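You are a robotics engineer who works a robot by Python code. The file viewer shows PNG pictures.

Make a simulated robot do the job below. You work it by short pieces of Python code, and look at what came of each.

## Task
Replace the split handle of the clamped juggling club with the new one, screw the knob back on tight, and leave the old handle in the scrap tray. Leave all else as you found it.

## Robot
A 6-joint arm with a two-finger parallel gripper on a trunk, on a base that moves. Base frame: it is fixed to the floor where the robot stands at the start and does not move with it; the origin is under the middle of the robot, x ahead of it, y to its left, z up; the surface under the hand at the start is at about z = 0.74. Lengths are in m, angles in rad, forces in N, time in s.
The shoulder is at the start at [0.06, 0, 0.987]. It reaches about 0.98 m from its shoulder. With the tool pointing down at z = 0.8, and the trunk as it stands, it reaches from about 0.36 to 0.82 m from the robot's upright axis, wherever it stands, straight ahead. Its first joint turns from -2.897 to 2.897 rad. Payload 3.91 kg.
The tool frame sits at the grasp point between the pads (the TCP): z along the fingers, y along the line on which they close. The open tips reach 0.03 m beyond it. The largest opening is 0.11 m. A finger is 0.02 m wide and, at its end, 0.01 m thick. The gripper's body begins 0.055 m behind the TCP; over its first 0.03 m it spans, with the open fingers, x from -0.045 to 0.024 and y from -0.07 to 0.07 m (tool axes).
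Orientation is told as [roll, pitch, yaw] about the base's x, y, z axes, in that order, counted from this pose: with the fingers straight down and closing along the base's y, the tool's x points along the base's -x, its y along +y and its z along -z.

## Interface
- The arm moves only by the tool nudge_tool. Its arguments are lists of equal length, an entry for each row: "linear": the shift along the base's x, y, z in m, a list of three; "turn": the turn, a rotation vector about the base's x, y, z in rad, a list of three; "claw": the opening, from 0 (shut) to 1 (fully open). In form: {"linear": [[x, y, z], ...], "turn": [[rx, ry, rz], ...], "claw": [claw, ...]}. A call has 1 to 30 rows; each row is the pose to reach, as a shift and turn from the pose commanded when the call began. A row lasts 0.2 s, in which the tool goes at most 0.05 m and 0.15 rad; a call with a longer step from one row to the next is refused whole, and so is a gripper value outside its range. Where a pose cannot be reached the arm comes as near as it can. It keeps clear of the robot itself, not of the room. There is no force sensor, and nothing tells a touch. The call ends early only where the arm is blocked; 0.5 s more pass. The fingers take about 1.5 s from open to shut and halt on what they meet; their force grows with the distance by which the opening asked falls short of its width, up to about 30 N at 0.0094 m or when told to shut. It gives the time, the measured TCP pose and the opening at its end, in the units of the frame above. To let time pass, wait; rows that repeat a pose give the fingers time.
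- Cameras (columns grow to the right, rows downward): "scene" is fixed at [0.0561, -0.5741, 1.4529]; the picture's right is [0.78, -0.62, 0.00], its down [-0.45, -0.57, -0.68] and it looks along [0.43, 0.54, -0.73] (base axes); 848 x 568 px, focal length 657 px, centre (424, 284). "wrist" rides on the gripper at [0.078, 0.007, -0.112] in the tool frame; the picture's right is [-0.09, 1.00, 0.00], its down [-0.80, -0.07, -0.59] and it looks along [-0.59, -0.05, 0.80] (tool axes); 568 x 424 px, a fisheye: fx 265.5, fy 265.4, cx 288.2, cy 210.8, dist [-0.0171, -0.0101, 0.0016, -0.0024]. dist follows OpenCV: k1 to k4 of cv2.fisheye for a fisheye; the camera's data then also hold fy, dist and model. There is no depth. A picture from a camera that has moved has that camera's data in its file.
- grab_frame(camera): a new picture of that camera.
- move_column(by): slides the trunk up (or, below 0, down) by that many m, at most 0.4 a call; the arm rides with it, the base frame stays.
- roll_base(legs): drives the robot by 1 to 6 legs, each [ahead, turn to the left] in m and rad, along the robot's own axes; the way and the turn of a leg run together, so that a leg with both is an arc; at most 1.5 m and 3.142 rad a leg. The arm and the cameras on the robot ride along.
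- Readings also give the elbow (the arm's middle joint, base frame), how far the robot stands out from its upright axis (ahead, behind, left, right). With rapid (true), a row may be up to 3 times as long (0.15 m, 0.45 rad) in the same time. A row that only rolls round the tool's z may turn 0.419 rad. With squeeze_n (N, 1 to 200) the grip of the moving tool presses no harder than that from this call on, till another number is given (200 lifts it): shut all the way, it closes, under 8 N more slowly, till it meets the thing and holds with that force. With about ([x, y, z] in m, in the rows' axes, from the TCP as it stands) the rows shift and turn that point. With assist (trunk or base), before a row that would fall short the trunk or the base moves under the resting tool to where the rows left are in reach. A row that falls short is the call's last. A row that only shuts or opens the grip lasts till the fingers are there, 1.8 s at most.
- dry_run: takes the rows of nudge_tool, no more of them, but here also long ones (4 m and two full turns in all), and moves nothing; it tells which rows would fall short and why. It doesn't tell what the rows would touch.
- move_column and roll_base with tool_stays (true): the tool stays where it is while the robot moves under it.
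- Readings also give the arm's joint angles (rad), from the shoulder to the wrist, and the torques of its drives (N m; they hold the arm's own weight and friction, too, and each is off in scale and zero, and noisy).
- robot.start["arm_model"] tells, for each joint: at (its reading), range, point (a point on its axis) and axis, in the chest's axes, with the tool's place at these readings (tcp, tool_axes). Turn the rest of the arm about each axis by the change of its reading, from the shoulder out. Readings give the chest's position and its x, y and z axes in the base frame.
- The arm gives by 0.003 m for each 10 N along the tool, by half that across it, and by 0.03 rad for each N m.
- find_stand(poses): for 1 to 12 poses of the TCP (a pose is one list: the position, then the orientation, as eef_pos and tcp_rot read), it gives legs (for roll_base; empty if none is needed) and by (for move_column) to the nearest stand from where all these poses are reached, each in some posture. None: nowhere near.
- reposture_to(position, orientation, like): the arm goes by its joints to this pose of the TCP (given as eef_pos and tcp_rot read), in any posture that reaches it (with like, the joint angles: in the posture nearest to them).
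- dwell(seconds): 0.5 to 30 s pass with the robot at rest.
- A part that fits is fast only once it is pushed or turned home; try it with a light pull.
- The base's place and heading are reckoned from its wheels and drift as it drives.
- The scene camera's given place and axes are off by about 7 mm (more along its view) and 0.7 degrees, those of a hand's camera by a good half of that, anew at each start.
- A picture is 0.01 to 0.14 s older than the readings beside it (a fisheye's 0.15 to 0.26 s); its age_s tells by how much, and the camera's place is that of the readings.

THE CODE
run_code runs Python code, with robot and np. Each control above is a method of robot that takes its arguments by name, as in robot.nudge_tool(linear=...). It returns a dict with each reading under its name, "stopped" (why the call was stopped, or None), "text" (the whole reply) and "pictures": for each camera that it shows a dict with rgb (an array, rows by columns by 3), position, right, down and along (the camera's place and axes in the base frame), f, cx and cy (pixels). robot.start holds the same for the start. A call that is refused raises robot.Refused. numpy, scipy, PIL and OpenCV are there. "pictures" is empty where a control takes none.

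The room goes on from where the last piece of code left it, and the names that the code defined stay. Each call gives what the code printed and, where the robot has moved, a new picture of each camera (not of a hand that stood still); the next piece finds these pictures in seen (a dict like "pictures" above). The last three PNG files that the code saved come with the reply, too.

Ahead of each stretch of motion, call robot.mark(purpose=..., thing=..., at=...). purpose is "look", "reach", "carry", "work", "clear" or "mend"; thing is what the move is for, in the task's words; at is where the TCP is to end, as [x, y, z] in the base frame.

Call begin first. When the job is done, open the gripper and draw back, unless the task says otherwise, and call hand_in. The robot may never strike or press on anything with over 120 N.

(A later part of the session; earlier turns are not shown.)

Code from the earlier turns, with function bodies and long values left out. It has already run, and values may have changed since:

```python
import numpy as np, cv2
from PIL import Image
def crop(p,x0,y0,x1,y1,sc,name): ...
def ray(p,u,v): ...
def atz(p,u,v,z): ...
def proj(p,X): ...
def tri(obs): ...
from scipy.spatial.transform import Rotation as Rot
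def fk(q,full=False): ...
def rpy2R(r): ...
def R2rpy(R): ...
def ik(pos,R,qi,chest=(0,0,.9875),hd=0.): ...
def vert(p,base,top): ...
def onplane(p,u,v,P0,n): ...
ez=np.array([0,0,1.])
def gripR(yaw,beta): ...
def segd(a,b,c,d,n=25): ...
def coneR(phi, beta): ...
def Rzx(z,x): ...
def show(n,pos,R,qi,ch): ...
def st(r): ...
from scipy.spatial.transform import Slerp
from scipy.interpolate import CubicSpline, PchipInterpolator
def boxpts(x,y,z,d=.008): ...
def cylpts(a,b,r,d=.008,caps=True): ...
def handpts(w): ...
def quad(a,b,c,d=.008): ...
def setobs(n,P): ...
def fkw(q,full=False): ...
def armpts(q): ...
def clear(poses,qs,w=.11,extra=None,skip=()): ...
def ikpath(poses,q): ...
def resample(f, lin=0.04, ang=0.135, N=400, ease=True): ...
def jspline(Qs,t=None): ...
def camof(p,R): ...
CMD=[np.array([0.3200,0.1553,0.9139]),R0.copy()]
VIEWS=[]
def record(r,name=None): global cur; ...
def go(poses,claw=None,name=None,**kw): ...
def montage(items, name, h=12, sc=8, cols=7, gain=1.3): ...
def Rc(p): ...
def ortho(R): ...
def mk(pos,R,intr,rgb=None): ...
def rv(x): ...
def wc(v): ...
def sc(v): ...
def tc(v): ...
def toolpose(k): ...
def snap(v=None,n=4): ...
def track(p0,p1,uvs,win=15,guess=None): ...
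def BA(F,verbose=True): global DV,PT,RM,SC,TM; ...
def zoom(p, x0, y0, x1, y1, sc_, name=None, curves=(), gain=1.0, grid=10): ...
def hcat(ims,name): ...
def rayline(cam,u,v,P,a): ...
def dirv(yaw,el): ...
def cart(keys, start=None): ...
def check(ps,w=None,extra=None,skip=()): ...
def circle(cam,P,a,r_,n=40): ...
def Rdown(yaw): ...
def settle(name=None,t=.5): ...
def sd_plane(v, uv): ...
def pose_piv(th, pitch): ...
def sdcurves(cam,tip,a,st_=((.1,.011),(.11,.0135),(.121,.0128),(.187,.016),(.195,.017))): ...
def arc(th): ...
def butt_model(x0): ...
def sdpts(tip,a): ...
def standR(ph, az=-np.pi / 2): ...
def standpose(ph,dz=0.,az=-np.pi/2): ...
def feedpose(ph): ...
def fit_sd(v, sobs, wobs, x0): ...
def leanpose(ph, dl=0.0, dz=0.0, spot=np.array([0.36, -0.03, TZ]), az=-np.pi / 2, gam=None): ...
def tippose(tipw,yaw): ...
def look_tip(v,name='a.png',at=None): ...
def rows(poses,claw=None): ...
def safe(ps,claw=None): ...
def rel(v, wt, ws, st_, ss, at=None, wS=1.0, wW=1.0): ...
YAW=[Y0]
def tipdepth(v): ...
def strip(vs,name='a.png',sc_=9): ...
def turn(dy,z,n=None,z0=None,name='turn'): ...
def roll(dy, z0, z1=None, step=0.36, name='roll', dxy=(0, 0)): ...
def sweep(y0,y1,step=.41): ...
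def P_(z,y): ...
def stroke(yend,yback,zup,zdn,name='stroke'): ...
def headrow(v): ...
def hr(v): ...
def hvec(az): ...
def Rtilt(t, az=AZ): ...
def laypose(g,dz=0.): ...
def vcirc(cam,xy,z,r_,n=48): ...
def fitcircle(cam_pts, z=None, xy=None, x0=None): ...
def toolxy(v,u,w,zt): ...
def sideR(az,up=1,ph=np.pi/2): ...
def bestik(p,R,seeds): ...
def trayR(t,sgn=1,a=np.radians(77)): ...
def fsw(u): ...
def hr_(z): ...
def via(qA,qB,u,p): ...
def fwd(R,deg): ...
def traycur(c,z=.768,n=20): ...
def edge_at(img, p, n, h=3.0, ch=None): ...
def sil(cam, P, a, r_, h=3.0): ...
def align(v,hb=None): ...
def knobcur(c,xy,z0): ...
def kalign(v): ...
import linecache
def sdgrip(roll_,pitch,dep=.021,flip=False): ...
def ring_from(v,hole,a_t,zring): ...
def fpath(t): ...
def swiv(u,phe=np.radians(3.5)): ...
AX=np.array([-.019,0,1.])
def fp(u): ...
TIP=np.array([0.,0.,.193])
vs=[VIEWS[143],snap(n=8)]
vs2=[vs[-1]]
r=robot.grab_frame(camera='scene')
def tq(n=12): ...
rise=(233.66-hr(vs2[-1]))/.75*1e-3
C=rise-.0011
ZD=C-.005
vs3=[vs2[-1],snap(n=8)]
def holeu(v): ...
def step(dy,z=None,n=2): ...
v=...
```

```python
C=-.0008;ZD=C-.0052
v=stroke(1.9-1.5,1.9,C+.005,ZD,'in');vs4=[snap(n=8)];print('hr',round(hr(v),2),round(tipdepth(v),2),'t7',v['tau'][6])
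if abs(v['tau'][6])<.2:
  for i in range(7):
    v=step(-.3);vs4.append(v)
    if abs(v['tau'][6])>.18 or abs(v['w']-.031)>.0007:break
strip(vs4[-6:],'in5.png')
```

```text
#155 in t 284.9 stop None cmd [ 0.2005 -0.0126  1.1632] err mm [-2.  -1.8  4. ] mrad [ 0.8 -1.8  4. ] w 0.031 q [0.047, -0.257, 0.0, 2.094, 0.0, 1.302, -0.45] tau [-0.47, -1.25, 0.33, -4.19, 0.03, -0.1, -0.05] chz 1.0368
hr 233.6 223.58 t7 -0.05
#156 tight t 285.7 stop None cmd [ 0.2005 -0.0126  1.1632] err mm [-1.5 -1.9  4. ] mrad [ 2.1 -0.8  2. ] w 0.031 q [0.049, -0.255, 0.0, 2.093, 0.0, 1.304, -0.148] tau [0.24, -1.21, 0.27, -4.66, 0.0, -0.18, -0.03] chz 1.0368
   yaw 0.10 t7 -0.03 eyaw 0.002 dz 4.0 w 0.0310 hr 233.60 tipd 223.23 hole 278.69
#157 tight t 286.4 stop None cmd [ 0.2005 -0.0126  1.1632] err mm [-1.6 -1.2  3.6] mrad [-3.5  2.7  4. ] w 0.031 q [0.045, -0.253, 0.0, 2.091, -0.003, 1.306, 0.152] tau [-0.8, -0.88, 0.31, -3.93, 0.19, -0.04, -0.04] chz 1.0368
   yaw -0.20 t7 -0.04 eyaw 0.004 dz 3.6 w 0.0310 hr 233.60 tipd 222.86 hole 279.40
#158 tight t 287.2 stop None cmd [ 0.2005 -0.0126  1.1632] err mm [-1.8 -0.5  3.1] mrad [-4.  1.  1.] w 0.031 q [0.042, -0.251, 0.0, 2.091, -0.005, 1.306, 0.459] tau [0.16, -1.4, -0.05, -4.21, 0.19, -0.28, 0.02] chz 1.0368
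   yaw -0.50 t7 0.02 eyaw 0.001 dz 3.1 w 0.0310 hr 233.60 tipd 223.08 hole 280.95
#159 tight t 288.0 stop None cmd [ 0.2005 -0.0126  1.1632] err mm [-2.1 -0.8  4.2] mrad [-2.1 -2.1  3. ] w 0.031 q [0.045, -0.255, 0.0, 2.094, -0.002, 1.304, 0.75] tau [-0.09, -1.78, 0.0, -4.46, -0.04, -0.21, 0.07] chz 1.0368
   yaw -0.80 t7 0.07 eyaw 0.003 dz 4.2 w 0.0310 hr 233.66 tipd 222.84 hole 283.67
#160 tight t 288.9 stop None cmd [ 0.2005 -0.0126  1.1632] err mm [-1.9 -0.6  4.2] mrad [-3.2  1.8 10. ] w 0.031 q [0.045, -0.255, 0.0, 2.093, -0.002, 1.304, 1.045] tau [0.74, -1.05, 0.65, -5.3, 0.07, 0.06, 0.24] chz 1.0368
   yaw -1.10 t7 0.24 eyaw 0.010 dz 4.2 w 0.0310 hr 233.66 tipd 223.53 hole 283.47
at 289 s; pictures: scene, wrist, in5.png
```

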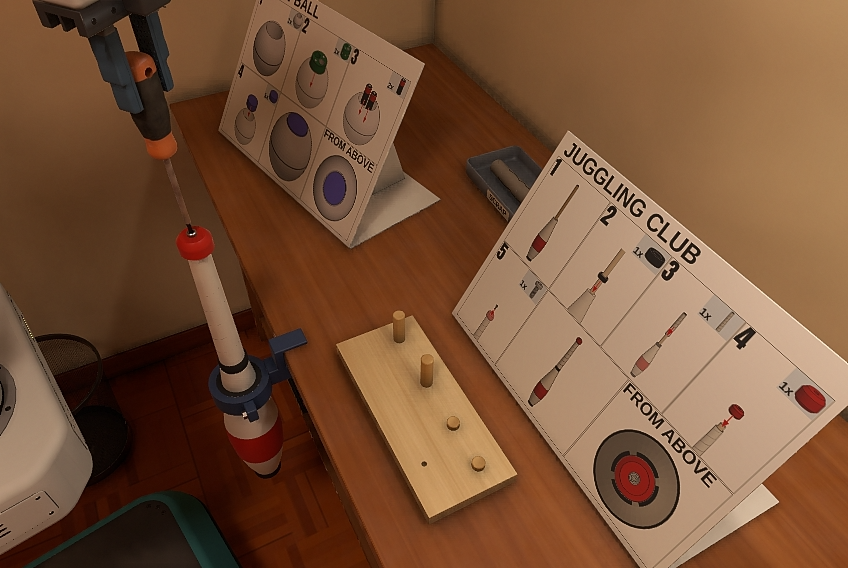

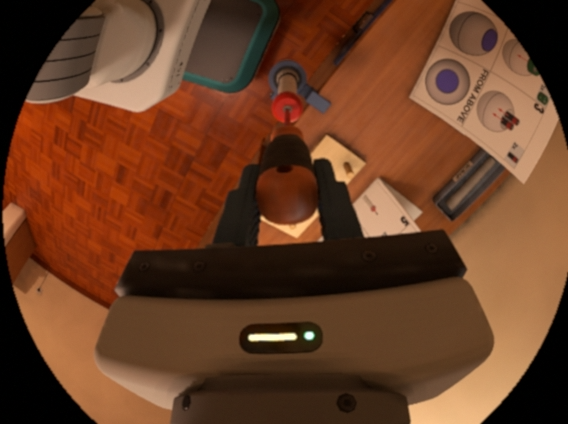

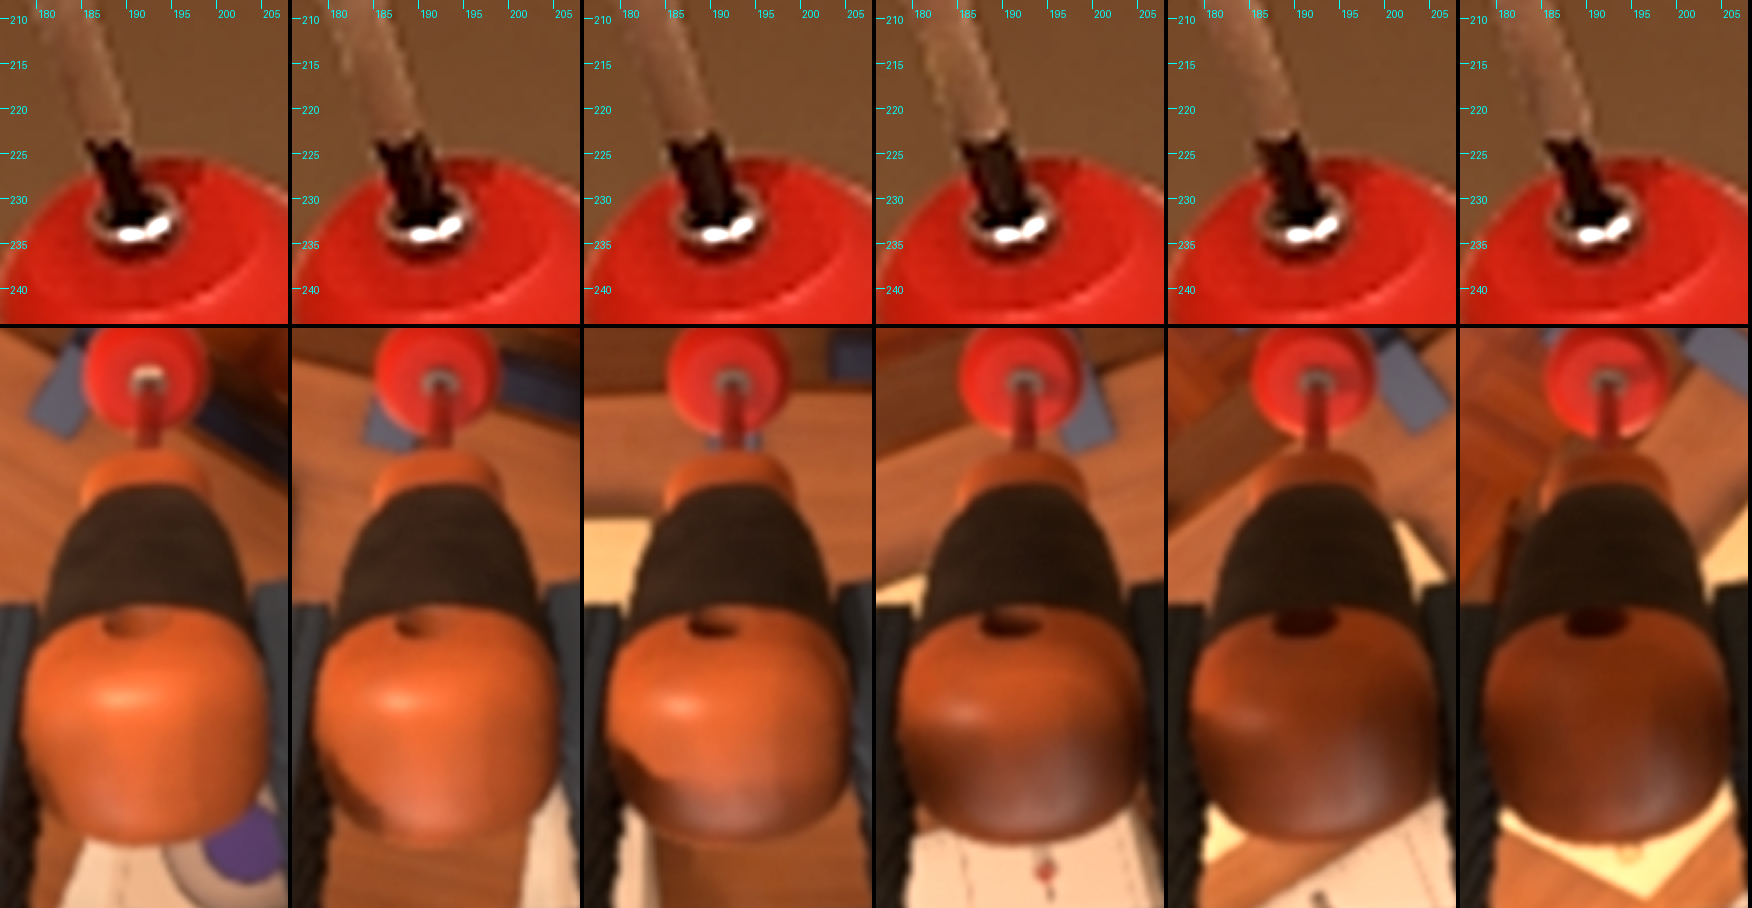

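```python
vs5=[vs4[-1]]
for i in range(3):
    v=step(-.08,ZD-.0008,n=1);vs5.append(v)
    if abs(v['tau'][6])>.42 or abs(v['w']-.031)>.0005 or abs(holeu(v)-283.5)>1.2:break
strip(vs5,'in6.png')
```

```text
#161 tight t 289.6 stop None cmd [ 0.2005 -0.0126  1.1624] err mm [-1.3 -0.7  4.4] mrad [ 1.2  4.8 13. ] w 0.031 q [0.051, -0.251, 0.0, 2.091, 0.002, 1.307, 1.119] tau [0.24, -1.88, -0.01, -3.73, 0.02, -0.33, 0.29] chz 1.0369
   yaw -1.18 t7 0.29 eyaw 0.013 dz 4.4 w 0.0310 hr 233.66 tipd 223.59 hole 283.47
#162 tight t 290.4 stop None cmd [ 0.2005 -0.0126  1.1624] err mm [-1.7  1.6  4. ] mrad [ 1.   3.5 13. ] w 0.031 q [0.047, -0.255, 0.0, 2.093, -0.002, 1.304, 1.203] tau [0.73, -0.97, 0.43, -4.24, 0.11, -0.07, 0.33] chz 1.0368
   yaw -1.26 t7 0.33 eyaw 0.013 dz 4.0 w 0.0310 hr 233.66 tipd 223.59 hole 283.75
#163 tight t 290.9 stop None cmd [ 0.2005 -0.0126  1.1624] err mm [-0.3 -0.6  3.1] mrad [ 0.3  7.3 17. ] w 0.031 q [0.047, -0.248, 0.0, 2.087, 0.0, 1.309, 1.274] tau [0.6, -0.78, 0.66, -4.44, 0.21, -0.27, 0.42] chz 1.0368
   yaw -1.34 t7 0.42 eyaw 0.017 dz 3.1 w 0.0310 hr 233.67 tipd 223.52 hole 283.78
at 291 s; pictures: scene, wrist, in6.png
```

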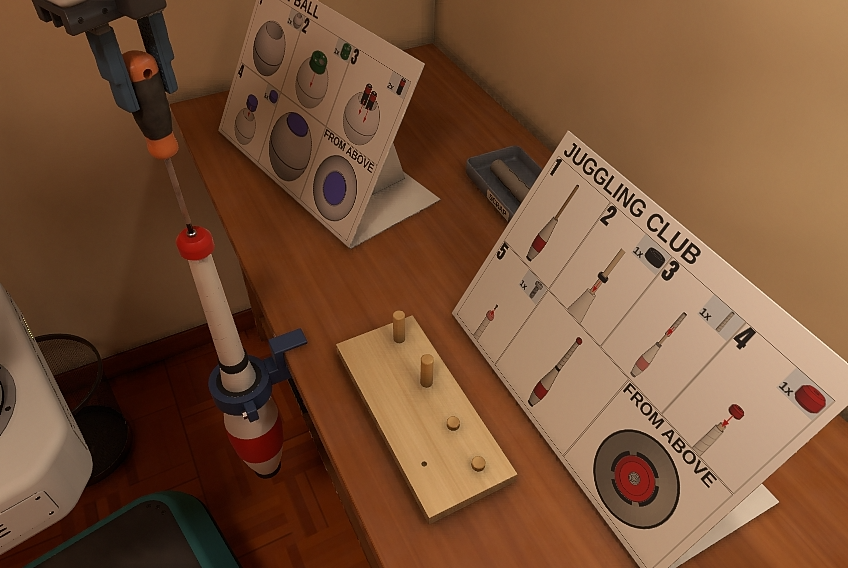

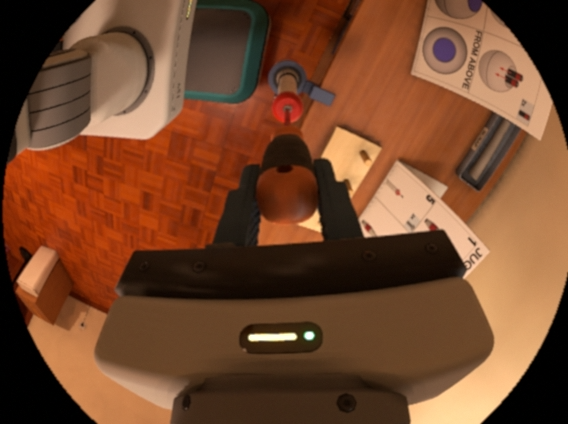

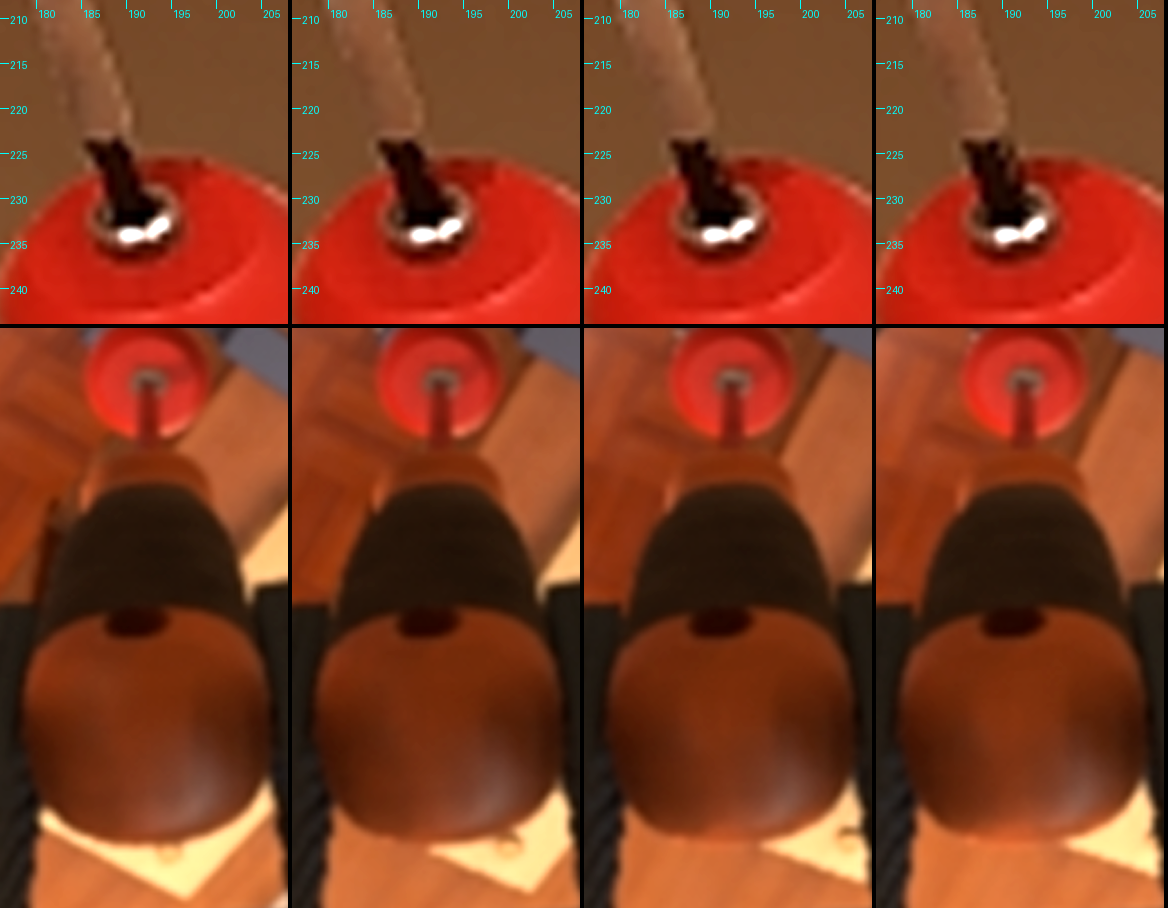

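```python
for i in range(2):
    v=step(-.08,ZD-.0015,n=1);vs5.append(v)
    if abs(v['tau'][6])>.55 or v['tau'][6]<.3 or abs(v['w']-.031)>.0005 or abs(holeu(v)-283.7)>1.2:break
strip(vs5[-4:],'in7.png')
```

```text
#164 tight t 291.6 stop None cmd [ 0.2005 -0.0126  1.1617] err mm [-0.5 -1.1  3.8] mrad [ 3.3  4.6 16. ] w 0.031 q [0.051, -0.248, 0.0, 2.089, 0.002, 1.309, 1.354] tau [0.29, -0.43, 0.06, -3.02, 0.06, -0.32, 0.43] chz 1.0369
   yaw -1.42 t7 0.43 eyaw 0.016 dz 3.8 w 0.0310 hr 233.66 tipd 223.36 hole 283.71
#165 tight t 292.1 stop None cmd [ 0.2005 -0.0126  1.1617] err mm [-0.7 -0.9  3.8] mrad [ 0.5  6.1 14. ] w 0.031 q [0.049, -0.25, 0.0, 2.089, 0.0, 1.307, 1.438] tau [-0.23, -0.63, 0.17, -2.3, 0.18, -0.2, 0.57] chz 1.0369
   yaw -1.50 t7 0.57 eyaw 0.014 dz 3.8 w 0.0310 hr 233.67 tipd 223.25 hole 283.68
at 292 s; pictures: scene, wrist, in7.png
```

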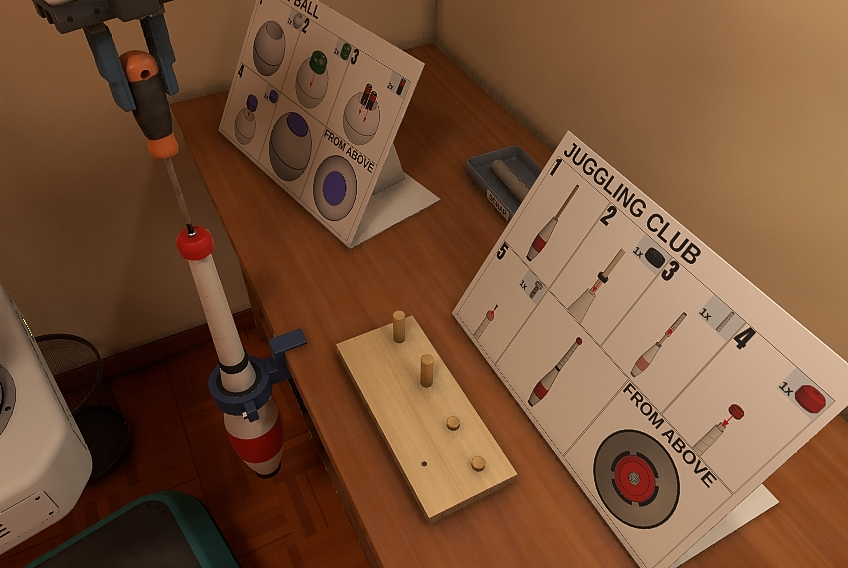

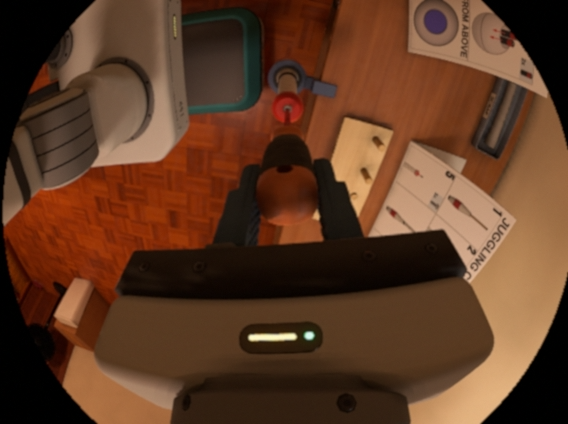

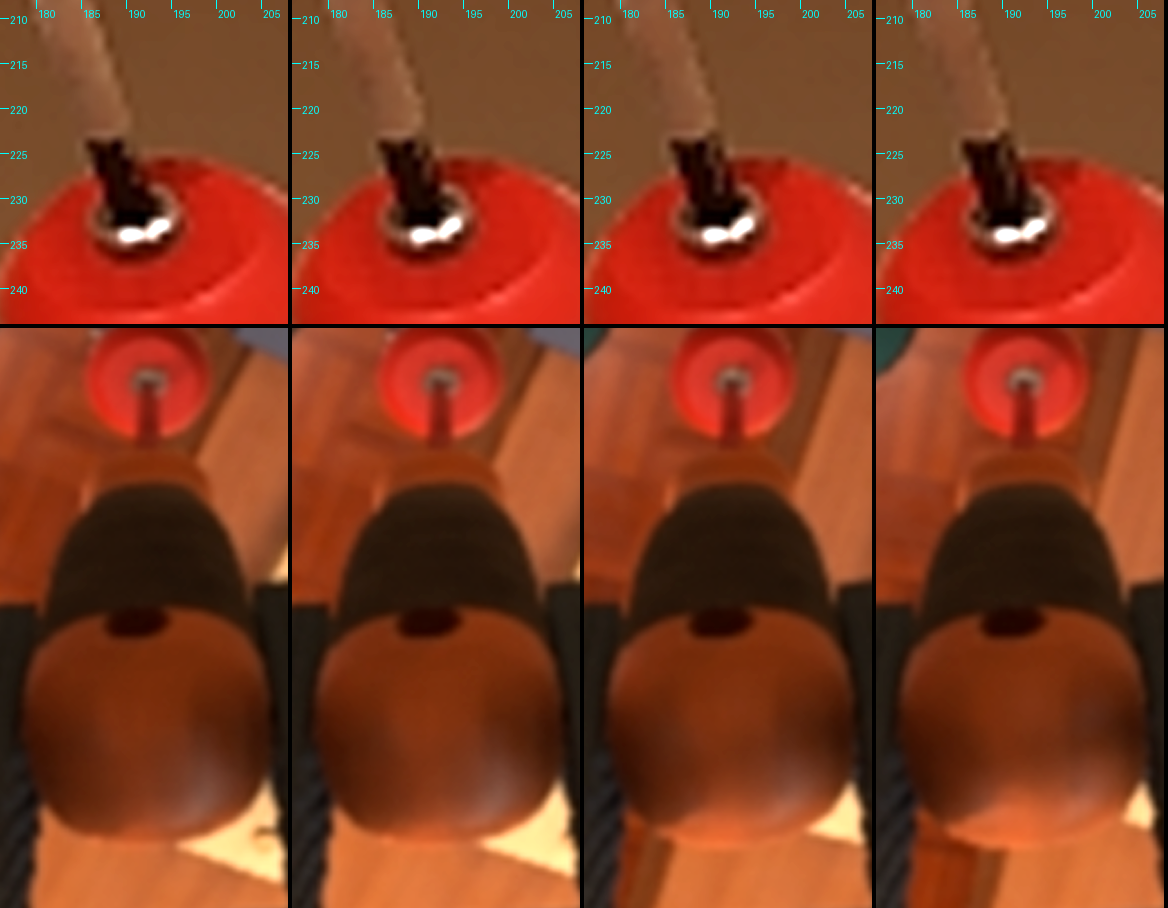

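```python
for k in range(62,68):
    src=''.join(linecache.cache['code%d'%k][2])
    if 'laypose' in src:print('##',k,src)
AZ=np.radians(-11);TL=np.array([.645,-.032,.7415]);RING=np.array([.003,0,.024]);LS=np.linalg.norm(TIP-RING)
dA=hvec(AZ);axl=np.cross(dA,ez)  # turning about axl leads the fingers toward dA
def Rlay(t):return Rot.from_rotvec(axl*t).as_matrix()@Rdown(AZ)
t0=np.radians(17);a0=Rlay(t0)@(TIP-RING)/LS;g0=np.arccos(-a0[2]);print(np.degrees(g0),Rlay(t0)[:,2],LS)
GE=np.radians(84.)
def lay(u,dz=0.):
    g=g0+(GE-g0)*u;R=Rlay(t0*max(0,1-u/.7)**1.2);fe=.007*min(1,u/.3)
    T_=TL+[0,0,.002*u]
    return T_-(LS-fe)*(np.sin(g)*dA-np.cos(g)*ez)+[0,0,dz]-R@(RING-[0,0,.004*max(0,min(1,(u-.3)/.5))]),R
psL=resample(lay,lin=.018,ang=.1)
p0_,R_0=CMD[0].copy(),CMD[1].copy();pU=p0_+ez*.03
pB,RB=lay(0,.012);sl5=Slerp([0,1],Rot.from_matrix([R_0,RB]))
tp=PchipInterpolator([0,.22,.62,1],[pU+R_0@TIP,[.27,-.016,1.0],[.50,-.026,.88],pB+RB@TIP])
def fp(u):
    R=sl5(u).as_matrix();return tp(u)-R@TIP,R
psC=[(p0_+ez*d,R_0) for d in (.004,.009,.018,.03)]+resample(fp,lin=.036,ang=.13)+[lay(0,.005),lay(0,.0015)]
Q=check(psC,.032,sdpts(TIP,AX));safe(psC,0.);print(np.array([p+R@TIP for p,R in psC]).round(3).T)
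Q2,E=ikpath(psL,Q[-1]);print(len(psL),E.max(),clear(psL,Q2,.042));print(np.array([p for p,R in psL]).round(4).T)
```

```text
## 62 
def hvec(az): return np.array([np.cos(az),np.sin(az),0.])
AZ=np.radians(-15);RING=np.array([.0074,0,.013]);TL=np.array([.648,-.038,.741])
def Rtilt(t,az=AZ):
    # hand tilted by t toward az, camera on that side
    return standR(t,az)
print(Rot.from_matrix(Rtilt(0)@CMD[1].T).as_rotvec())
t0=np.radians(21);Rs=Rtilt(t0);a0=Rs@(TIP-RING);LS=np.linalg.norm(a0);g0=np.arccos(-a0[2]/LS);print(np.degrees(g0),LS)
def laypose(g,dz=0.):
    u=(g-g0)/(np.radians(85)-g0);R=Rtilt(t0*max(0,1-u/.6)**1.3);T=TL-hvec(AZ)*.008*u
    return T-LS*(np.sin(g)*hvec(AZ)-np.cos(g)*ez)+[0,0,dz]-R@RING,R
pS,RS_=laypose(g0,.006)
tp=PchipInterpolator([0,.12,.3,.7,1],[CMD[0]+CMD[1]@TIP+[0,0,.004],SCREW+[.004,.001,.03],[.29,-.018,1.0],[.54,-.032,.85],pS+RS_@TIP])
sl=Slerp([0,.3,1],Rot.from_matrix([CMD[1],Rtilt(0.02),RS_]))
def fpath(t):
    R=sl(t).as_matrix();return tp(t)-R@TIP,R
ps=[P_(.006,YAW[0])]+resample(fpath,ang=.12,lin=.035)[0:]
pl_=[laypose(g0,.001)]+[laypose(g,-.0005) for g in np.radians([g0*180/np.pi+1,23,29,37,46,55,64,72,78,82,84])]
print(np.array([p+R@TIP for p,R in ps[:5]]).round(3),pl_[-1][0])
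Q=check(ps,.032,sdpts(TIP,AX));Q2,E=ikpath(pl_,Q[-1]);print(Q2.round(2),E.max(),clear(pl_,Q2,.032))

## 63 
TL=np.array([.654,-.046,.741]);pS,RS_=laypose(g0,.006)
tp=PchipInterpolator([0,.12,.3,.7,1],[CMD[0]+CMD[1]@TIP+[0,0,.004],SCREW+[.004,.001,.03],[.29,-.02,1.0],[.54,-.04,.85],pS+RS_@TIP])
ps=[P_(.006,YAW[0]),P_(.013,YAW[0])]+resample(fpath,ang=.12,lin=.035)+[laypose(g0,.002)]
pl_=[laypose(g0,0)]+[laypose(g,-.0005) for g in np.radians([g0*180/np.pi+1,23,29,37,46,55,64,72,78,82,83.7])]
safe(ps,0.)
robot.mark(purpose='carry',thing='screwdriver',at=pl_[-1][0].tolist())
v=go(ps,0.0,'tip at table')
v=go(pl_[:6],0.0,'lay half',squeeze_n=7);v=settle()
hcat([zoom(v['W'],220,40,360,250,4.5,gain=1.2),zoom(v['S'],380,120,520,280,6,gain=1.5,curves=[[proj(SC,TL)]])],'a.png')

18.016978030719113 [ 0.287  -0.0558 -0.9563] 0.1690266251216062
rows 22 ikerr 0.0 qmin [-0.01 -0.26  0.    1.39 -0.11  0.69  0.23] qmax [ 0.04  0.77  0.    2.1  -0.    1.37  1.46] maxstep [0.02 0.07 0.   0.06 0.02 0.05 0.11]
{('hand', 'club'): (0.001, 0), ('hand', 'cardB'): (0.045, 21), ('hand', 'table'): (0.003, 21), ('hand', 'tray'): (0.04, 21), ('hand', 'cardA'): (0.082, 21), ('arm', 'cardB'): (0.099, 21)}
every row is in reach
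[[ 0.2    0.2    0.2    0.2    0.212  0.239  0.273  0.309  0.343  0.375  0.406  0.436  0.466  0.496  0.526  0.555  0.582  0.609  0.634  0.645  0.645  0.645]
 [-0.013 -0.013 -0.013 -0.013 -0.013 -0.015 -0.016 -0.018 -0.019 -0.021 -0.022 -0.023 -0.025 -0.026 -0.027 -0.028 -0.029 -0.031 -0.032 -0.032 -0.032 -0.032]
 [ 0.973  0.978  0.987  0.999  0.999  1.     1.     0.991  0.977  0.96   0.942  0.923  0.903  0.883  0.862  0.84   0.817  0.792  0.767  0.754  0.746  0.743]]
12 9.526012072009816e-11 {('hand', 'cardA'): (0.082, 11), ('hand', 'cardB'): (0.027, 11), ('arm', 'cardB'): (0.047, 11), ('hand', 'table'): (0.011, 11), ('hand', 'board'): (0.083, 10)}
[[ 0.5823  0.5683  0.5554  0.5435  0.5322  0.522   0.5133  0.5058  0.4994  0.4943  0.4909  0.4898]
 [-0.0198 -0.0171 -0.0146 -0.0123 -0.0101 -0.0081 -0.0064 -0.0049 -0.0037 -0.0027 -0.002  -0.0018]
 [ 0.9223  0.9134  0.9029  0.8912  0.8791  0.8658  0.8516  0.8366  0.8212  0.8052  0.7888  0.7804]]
at 292 s; pictures: scene, wrist
```

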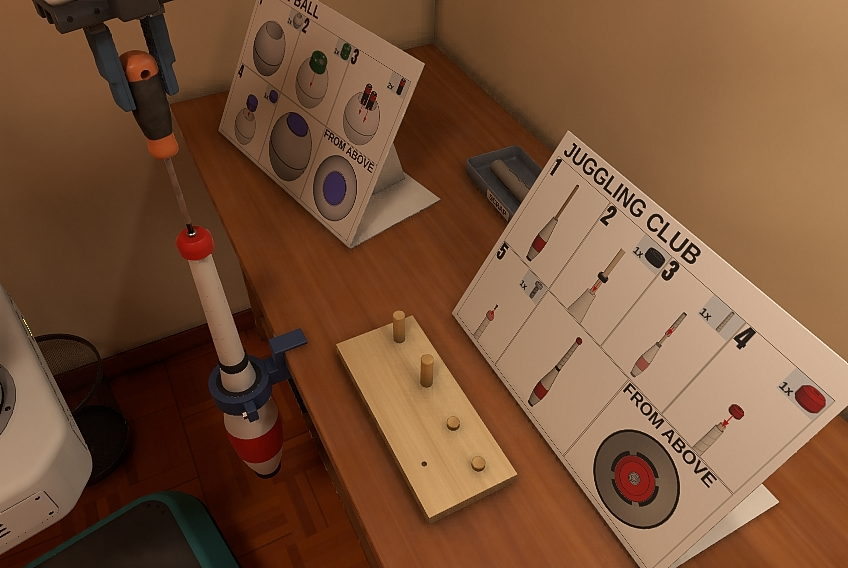

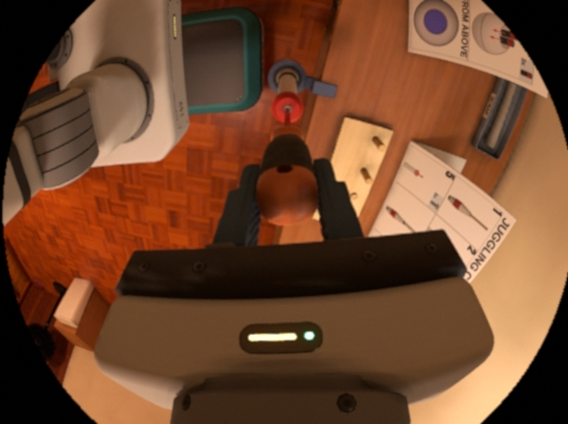

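```python
def handle_row(v):
    # lower edge of the orange collar in the scene picture: tells the screwdriver's height
    im=v['S']['rgb'].astype(float);g=(im[...,0]-im[...,1]*1.0)[130:185,145:185];m=np.clip(im[130:185,145:185,0]-150,0,None)*(g>60)
    yy=np.mgrid[130:185,145:185][0];return float((m*yy).sum()/m.sum())
for k in list(range(45,56))+list(range(155,166)):
    x=VIEWS[k];yaw=np.arctan2(-x['cmd'][1][1,0],-x['cmd'][1][0,0]);print(k,round(yaw,2),'tipd',round(tipdepth(x),2),'hr',round(hr(x),3),'z',round(x['read'][0][2],4),'t7',x['tau'][6],'collar',round(handle_row(x),2))
ks=[45,46,47,48,49,50,51,52,53];ks2=[155,156,157,158,159,160,161,163,165]
M=Image.new('RGB',(9*204,2*264))
for j,kk in enumerate((ks,ks2)):
    for i,k in enumerate(kk):M.paste(zoom(VIEWS[k]['S'],180,214,200,240,10,gain=1.3,grid=5),(i*204,j*264))
M.save('cmp.png')
```

```text
45 -2.82 tipd 222.54 hr 233.664 z 1.1554 t7 -0.02 collar 146.13
46 -2.82 tipd 222.49 hr 233.662 z 1.1554 t7 0.0 collar 146.45
47 -2.56 tipd 222.54 hr 233.661 z 1.1553 t7 0.08 collar 146.09
48 -2.3 tipd 222.3 hr 233.663 z 1.1553 t7 0.03 collar 144.99
49 -2.04 tipd 222.1 hr 233.666 z 1.1554 t7 0.1 collar 145.17
50 -1.76 tipd 222.45 hr 233.666 z 1.1558 t7 0.03 collar 146.14
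51 -1.48 tipd 222.82 hr 233.615 z 1.1546 t7 -0.01 collar 146.05
52 -1.2 tipd 223.35 hr 233.605 z 1.1547 t7 0.07 collar 146.56
53 -0.92 tipd 223.42 hr 233.595 z 1.1547 t7 0.09 collar 147.7
54 0.98 tipd 223.48 hr 233.544 z 1.1554 t7 0.02 collar 151.59
55 2.86 tipd 222.34 hr 233.388 z 1.1557 t7 -0.05 collar 148.97
155 0.4 tipd 223.58 hr 233.6 z 1.1672 t7 -0.05 collar 150.66
156 0.1 tipd 223.23 hr 233.6 z 1.1672 t7 -0.03 collar 150.56
157 -0.2 tipd 222.86 hr 233.597 z 1.1668 t7 -0.04 collar 150.53
158 -0.5 tipd 223.08 hr 233.604 z 1.1663 t7 0.02 collar 150.13
159 -0.8 tipd 222.84 hr 233.658 z 1.1674 t7 0.07 collar 149.73
160 -1.1 tipd 223.53 hr 233.661 z 1.1674 t7 0.24 collar 147.51
161 -1.18 tipd 223.59 hr 233.656 z 1.1668 t7 0.29 collar 147.56
162 -1.26 tipd 223.59 hr 233.663 z 1.1664 t7 0.33 collar 146.58
163 -1.34 tipd 223.52 hr 233.665 z 1.1655 t7 0.42 collar 146.73
164 -1.42 tipd 223.36 hr 233.661 z 1.1655 t7 0.43 collar 146.67
165 -1.5 tipd 223.25 hr 233.665 z 1.1655 t7 0.57 collar 145.87
at 292 s; pictures: cmp.png
```

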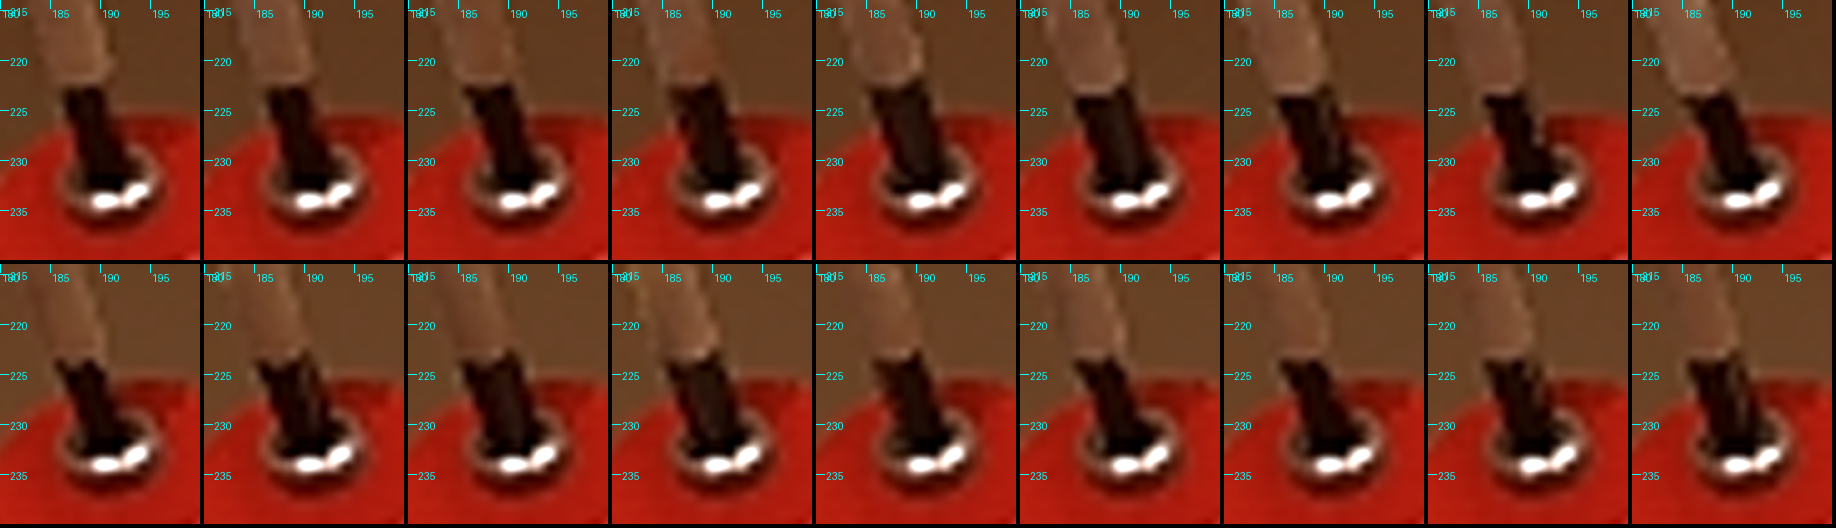

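```python
robot.mark(purpose='carry',thing='screwdriver',at=[float(x) for x in psL[-1][0]])
v=go(psC,0.,'sd_table')
assert abs(v['w']-.031)<.0008
v=go([lay(0,0.)]+psL[:5],0.,'lay_half',squeeze_n=7);v=settle('lay_half');v=snap(v,8)
hcat([zoom(v['W'],220,80,360,250,4.5,gain=1.2),zoom(v['S'],380,120,520,280,5,gain=1.5,curves=[[proj(SC,TL)]])],'lay.png')
hcat([zoom(VIEWS[k]['S'],172,215,217,265,12,None,(),gain=1.4,grid=5) for k in (0,len(VIEWS)-1)],'scr_end.png');print(headrow(VIEWS[0]),headrow(v))
```

```text
#166 sd_table t 297.0 stop None cmd [ 0.5896 -0.0212  0.9276] err mm [-2.5 -1.1 -0.6] mrad [-1.7  1.1 -3.6] w 0.031 q [0.017, 0.766, 0.0, 1.398, -0.084, 0.688, 0.236] tau [-0.25, -18.82, 0.49, -7.59, -0.04, -0.21, 0.02] chz 1.0368
#167 lay_half t 298.8 stop None cmd [ 0.5322 -0.0101  0.8791] err mm [ 0.4  0.2 -1.5] mrad [-2.5 -2.5  1.8] w 0.0318 q [0.012, 0.78, 0.0, 1.499, -0.03, 0.761, 0.199] tau [-0.59, -18.12, 0.6, -7.0, 0.05, 0.03, 0.1] chz 1.0368
#168 lay_half t 299.3 stop None cmd [ 0.5322 -0.0101  0.8791] err mm [ 0.7  0.2 -1.4] mrad [-2.5 -2.5  1.8] w 0.0317 q [0.012, 0.78, 0.0, 1.497, -0.028, 0.763, 0.197] tau [-0.46, -18.25, 0.66, -6.8, 0.13, -0.01, 0.04] chz 1.0368
[(233.66, 191.97, 555)] [(230.55, 190.91, 321), (233.66, 191.98, 557)]
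at 299 s; pictures: scene, wrist, lay.png, scr_end.png
```

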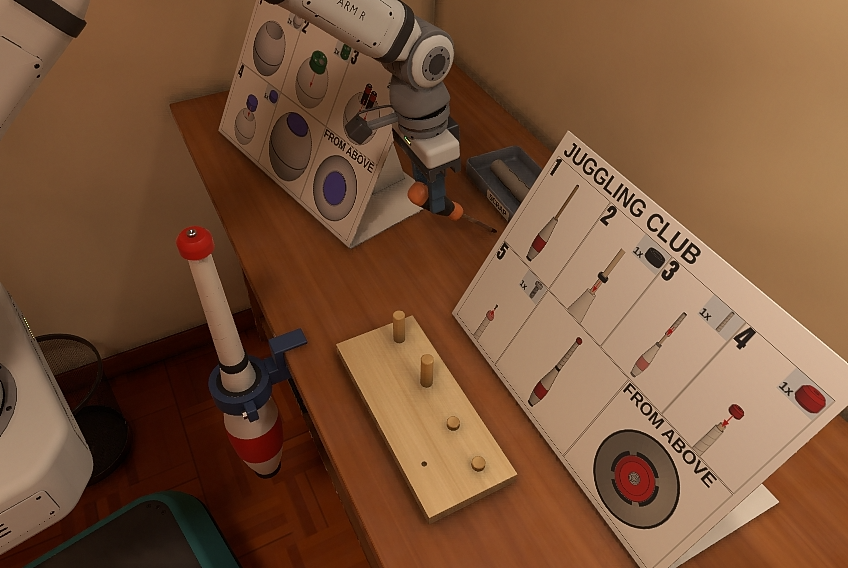

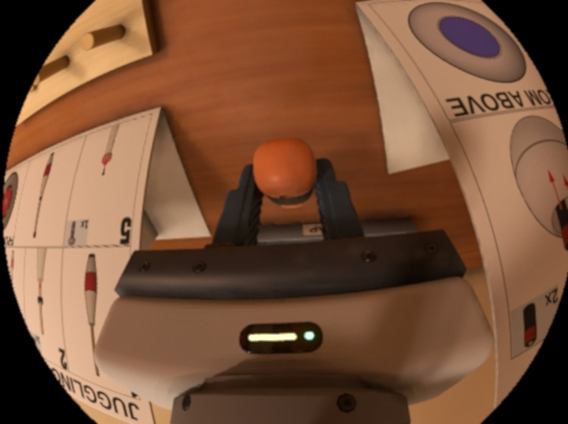

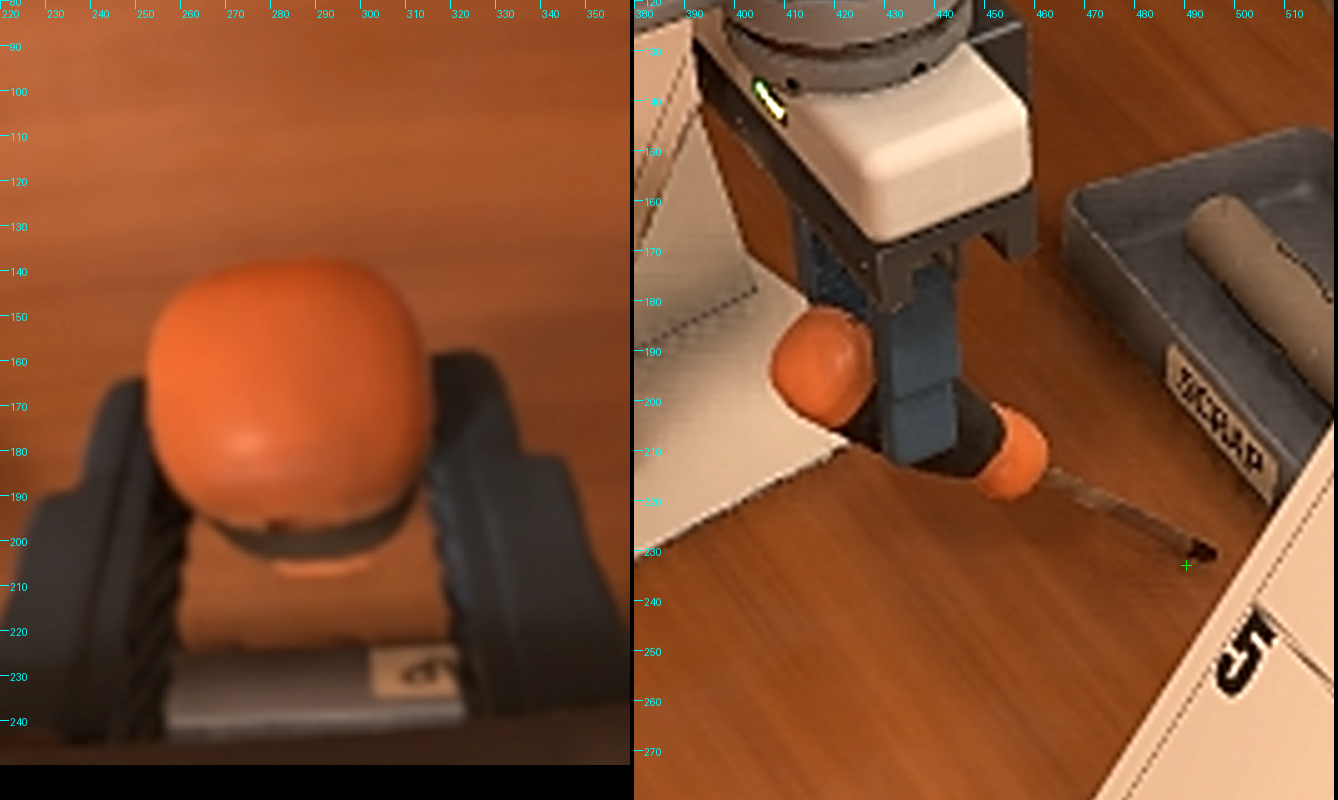

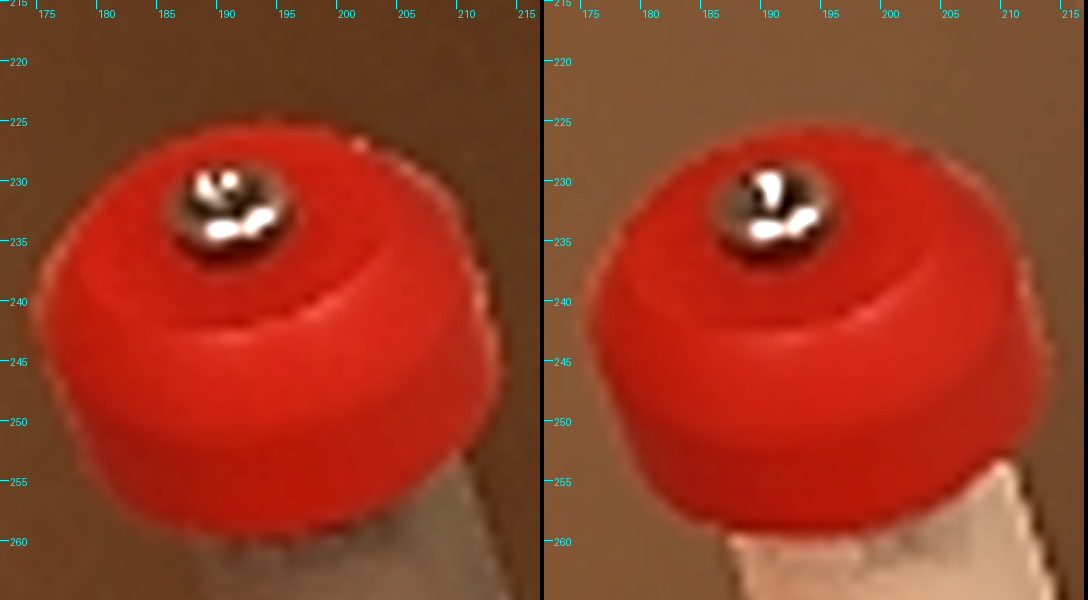

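```python
v=VIEWS[-1]
P,a_,cS,cw=fit_sd(v,[('tip',496.4,230.8),('ax',463.5,214.3),('ax',490,228.2),('pair',(422,182),(413,204)),('pair',(459,203),(450,218))],[('pair',(252.5,168),(316,168))],[-.1,0,.16,.65,0])
ringT=P-a_*.169;p,R=v['read'];print('ring',ringT,'tip world',p+R@P)
Tn=p+R@P;gN=np.arccos(-(R@a_)[2]);print(np.degrees(gN))
Rn=CMD[1].copy();sl6=Slerp([0,1],Rot.from_matrix([Rn,Rdown(AZ)]));e0=CMD[0]-(Tn-.169*(np.sin(gN)*dA-np.cos(gN)*ez)-Rn@ringT)
def lay2(u):
    g=gN+(np.radians(85.3)-gN)*u;R=sl6(min(1,u/.5)).as_matrix();T_=Tn+(np.array([.646,-.032,.743])-Tn)*u
    return T_-.169*(np.sin(g)*dA-np.cos(g)*ez)-R@ringT+e0*(1-u),R
psL2=resample(lay2,lin=.018,ang=.1);check(psL2,.042);print(np.array([p for p,R in psL2]).round(4).T,e0)
```

```text
tip [-0.1113  0.0005  0.1487] angle 42.3 ay -0.0008 res [ 0.6 -0.2 -0.   0.  -0.9  0.7  0.3 -0.2 -0.7]
 crosses x=0 at t 0.1654 z 0.0264
 crosses z=.017 at t 0.1781 x 0.0086
ring [0.0024 0.0006 0.0237] tip world [ 0.6567 -0.0335  0.7412]
48.20290983797922
rows 8 ikerr 0.0 qmin [ 0.    0.79  0.    1.51 -0.02  0.64  0.18] qmax [ 0.01  0.89  0.    1.61 -0.    0.77  0.2 ] maxstep [0.   0.02 0.   0.03 0.01 0.04 0.  ]
{('hand', 'cardA'): (0.085, 7), ('hand', 'cardB'): (0.027, 7), ('arm', 'cardB'): (0.052, 7), ('hand', 'table'): (0.012, 7), ('hand', 'board'): (0.081, 7)}
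[[ 0.5268  0.517   0.5083  0.5008  0.4941  0.4886  0.4845  0.4829]
 [-0.0091 -0.0072 -0.0056 -0.0042 -0.003  -0.002  -0.0012 -0.001 ]
 [ 0.8732  0.8607  0.8474  0.8333  0.8189  0.8039  0.7884  0.7806]] [-0.0008  0.      0.0014]
at 299 s; pictures: none, as the robot has not moved
```

```python
safe(psL2,0.);v=go(psL2,0.,'laid')
pE=CMD[0].copy();RE=CMD[1].copy()
robot.mark(purpose='clear',thing='screwdriver',at=[float(pE[0]-.06),float(pE[1]-.01),1.0])
v=go([(pE,RE)],.38,'release',squeeze_n=200);v=settle('release')
```

```text
every row is in reach
#169 laid t 301.3 stop None cmd [ 0.4829 -0.001   0.7806] err mm [ 1.1 -1.3  0.6] mrad [-1.7 -3.7 -1. ] w 0.0318 q [0.005, 0.887, 0.0, 1.616, -0.002, 0.637, 0.188] tau [-0.47, -17.86, 0.03, -4.89, 0.02, 0.17, 0.02] chz 1.0368
#170 release t 302.0 stop None cmd [ 0.4829 -0.001   0.7806] err mm [ 1.2 -1.2  0.4] mrad [-1.7 -3.7 -1. ] w 0.0418 q [0.005, 0.887, 0.0, 1.614, -0.002, 0.637, 0.188] tau [-0.21, -17.71, 0.25, -5.67, 0.08, 0.2, 0.0] chz 1.0368
#171 release t 302.5 stop None cmd [ 0.4829 -0.001   0.7806] err mm [ 1.2 -1.2  0.3] mrad [-1.4 -1.8 -1. ] w 0.0418 q [0.005, 0.888, 0.0, 1.614, -0.002, 0.637, 0.188] tau [-0.13, -18.0, 0.63, -5.43, 0.08, 0.11, 0.04] chz 1.0368
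at 303 s; pictures: scene, wrist
```

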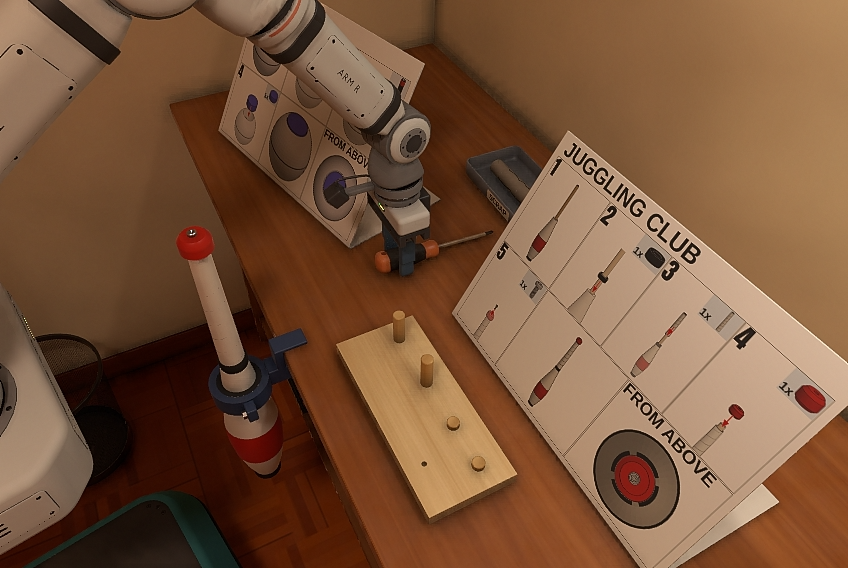

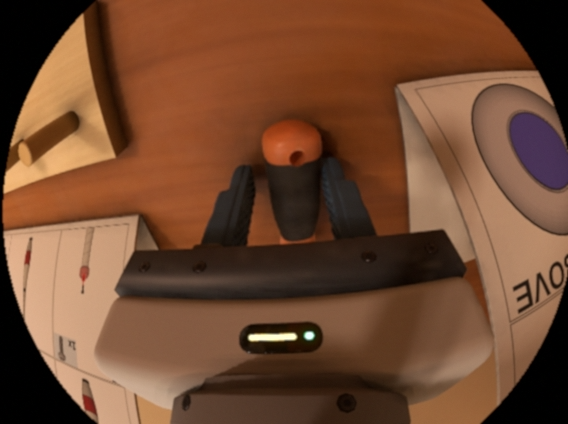

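```python
pF=np.array([pE[0]-.06,pE[1]-.01,1.0])
ps=[(pE+[0,.001,.002],RE),(pE+[0,.001,.014],RE)]+resample(cart([(pE+[-.004,0,.05],RE),(pF,RE)],(pE+[0,.001,.014],RE)),lin=.035)
cl=[.43,.46]+list(np.linspace(.48,1,len(ps)-2))
check(ps,.06);safe(ps,cl)
v=go(ps,cl,'drawn_back');v=settle('drawn_back',1.0);v=snap(v,6)
A0=VIEWS[0]['S']['rgb'];A1=v['S']['rgb']
hcat([zoom(VIEWS[0]['S'],160,120,580,530,2,grid=0,gain=1.3),zoom(v['S'],160,120,580,530,2,grid=0,gain=1.3)],'before_after.png')
```

```text
rows 10 ikerr 0.0 qmin [ 0.    0.43  0.    1.61 -0.    0.64  0.17] qmax [ 0.02  0.89  0.    1.75 -0.    0.96  0.19] maxstep [0.   0.06 0.   0.02 0.   0.05 0.  ]
{('hand', 'board'): (0.073, 0), ('hand', 'cardA'): (0.084, 0), ('hand', 'cardB'): (0.026, 0), ('hand', 'table'): (0.014, 0), ('arm', 'cardB'): (0.053, 0)}
every row is in reach
#172 drawn_back t 305.0 stop None cmd [ 0.4229 -0.011   1.    ] err mm [-2.2 -0.9 -1.7] mrad [5.3 1.  2. ] w 0.11 q [0.026, 0.426, 0.0, 1.758, 0.005, 0.958, 0.162] tau [-0.89, -13.41, 0.5, -6.92, -0.01, 0.14, 0.1] chz 1.0368
#173 drawn_back t 306.0 stop None cmd [ 0.4229 -0.011   1.    ] err mm [-1.7 -0.9 -1.7] mrad [5.3 1.  2. ] w 0.11 q [0.026, 0.428, 0.0, 1.754, 0.005, 0.962, 0.162] tau [0.12, -13.47, -0.07, -7.09, 0.07, 0.07, 0.02] chz 1.0368
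at 306 s; pictures: scene, wrist, before_after.png
```

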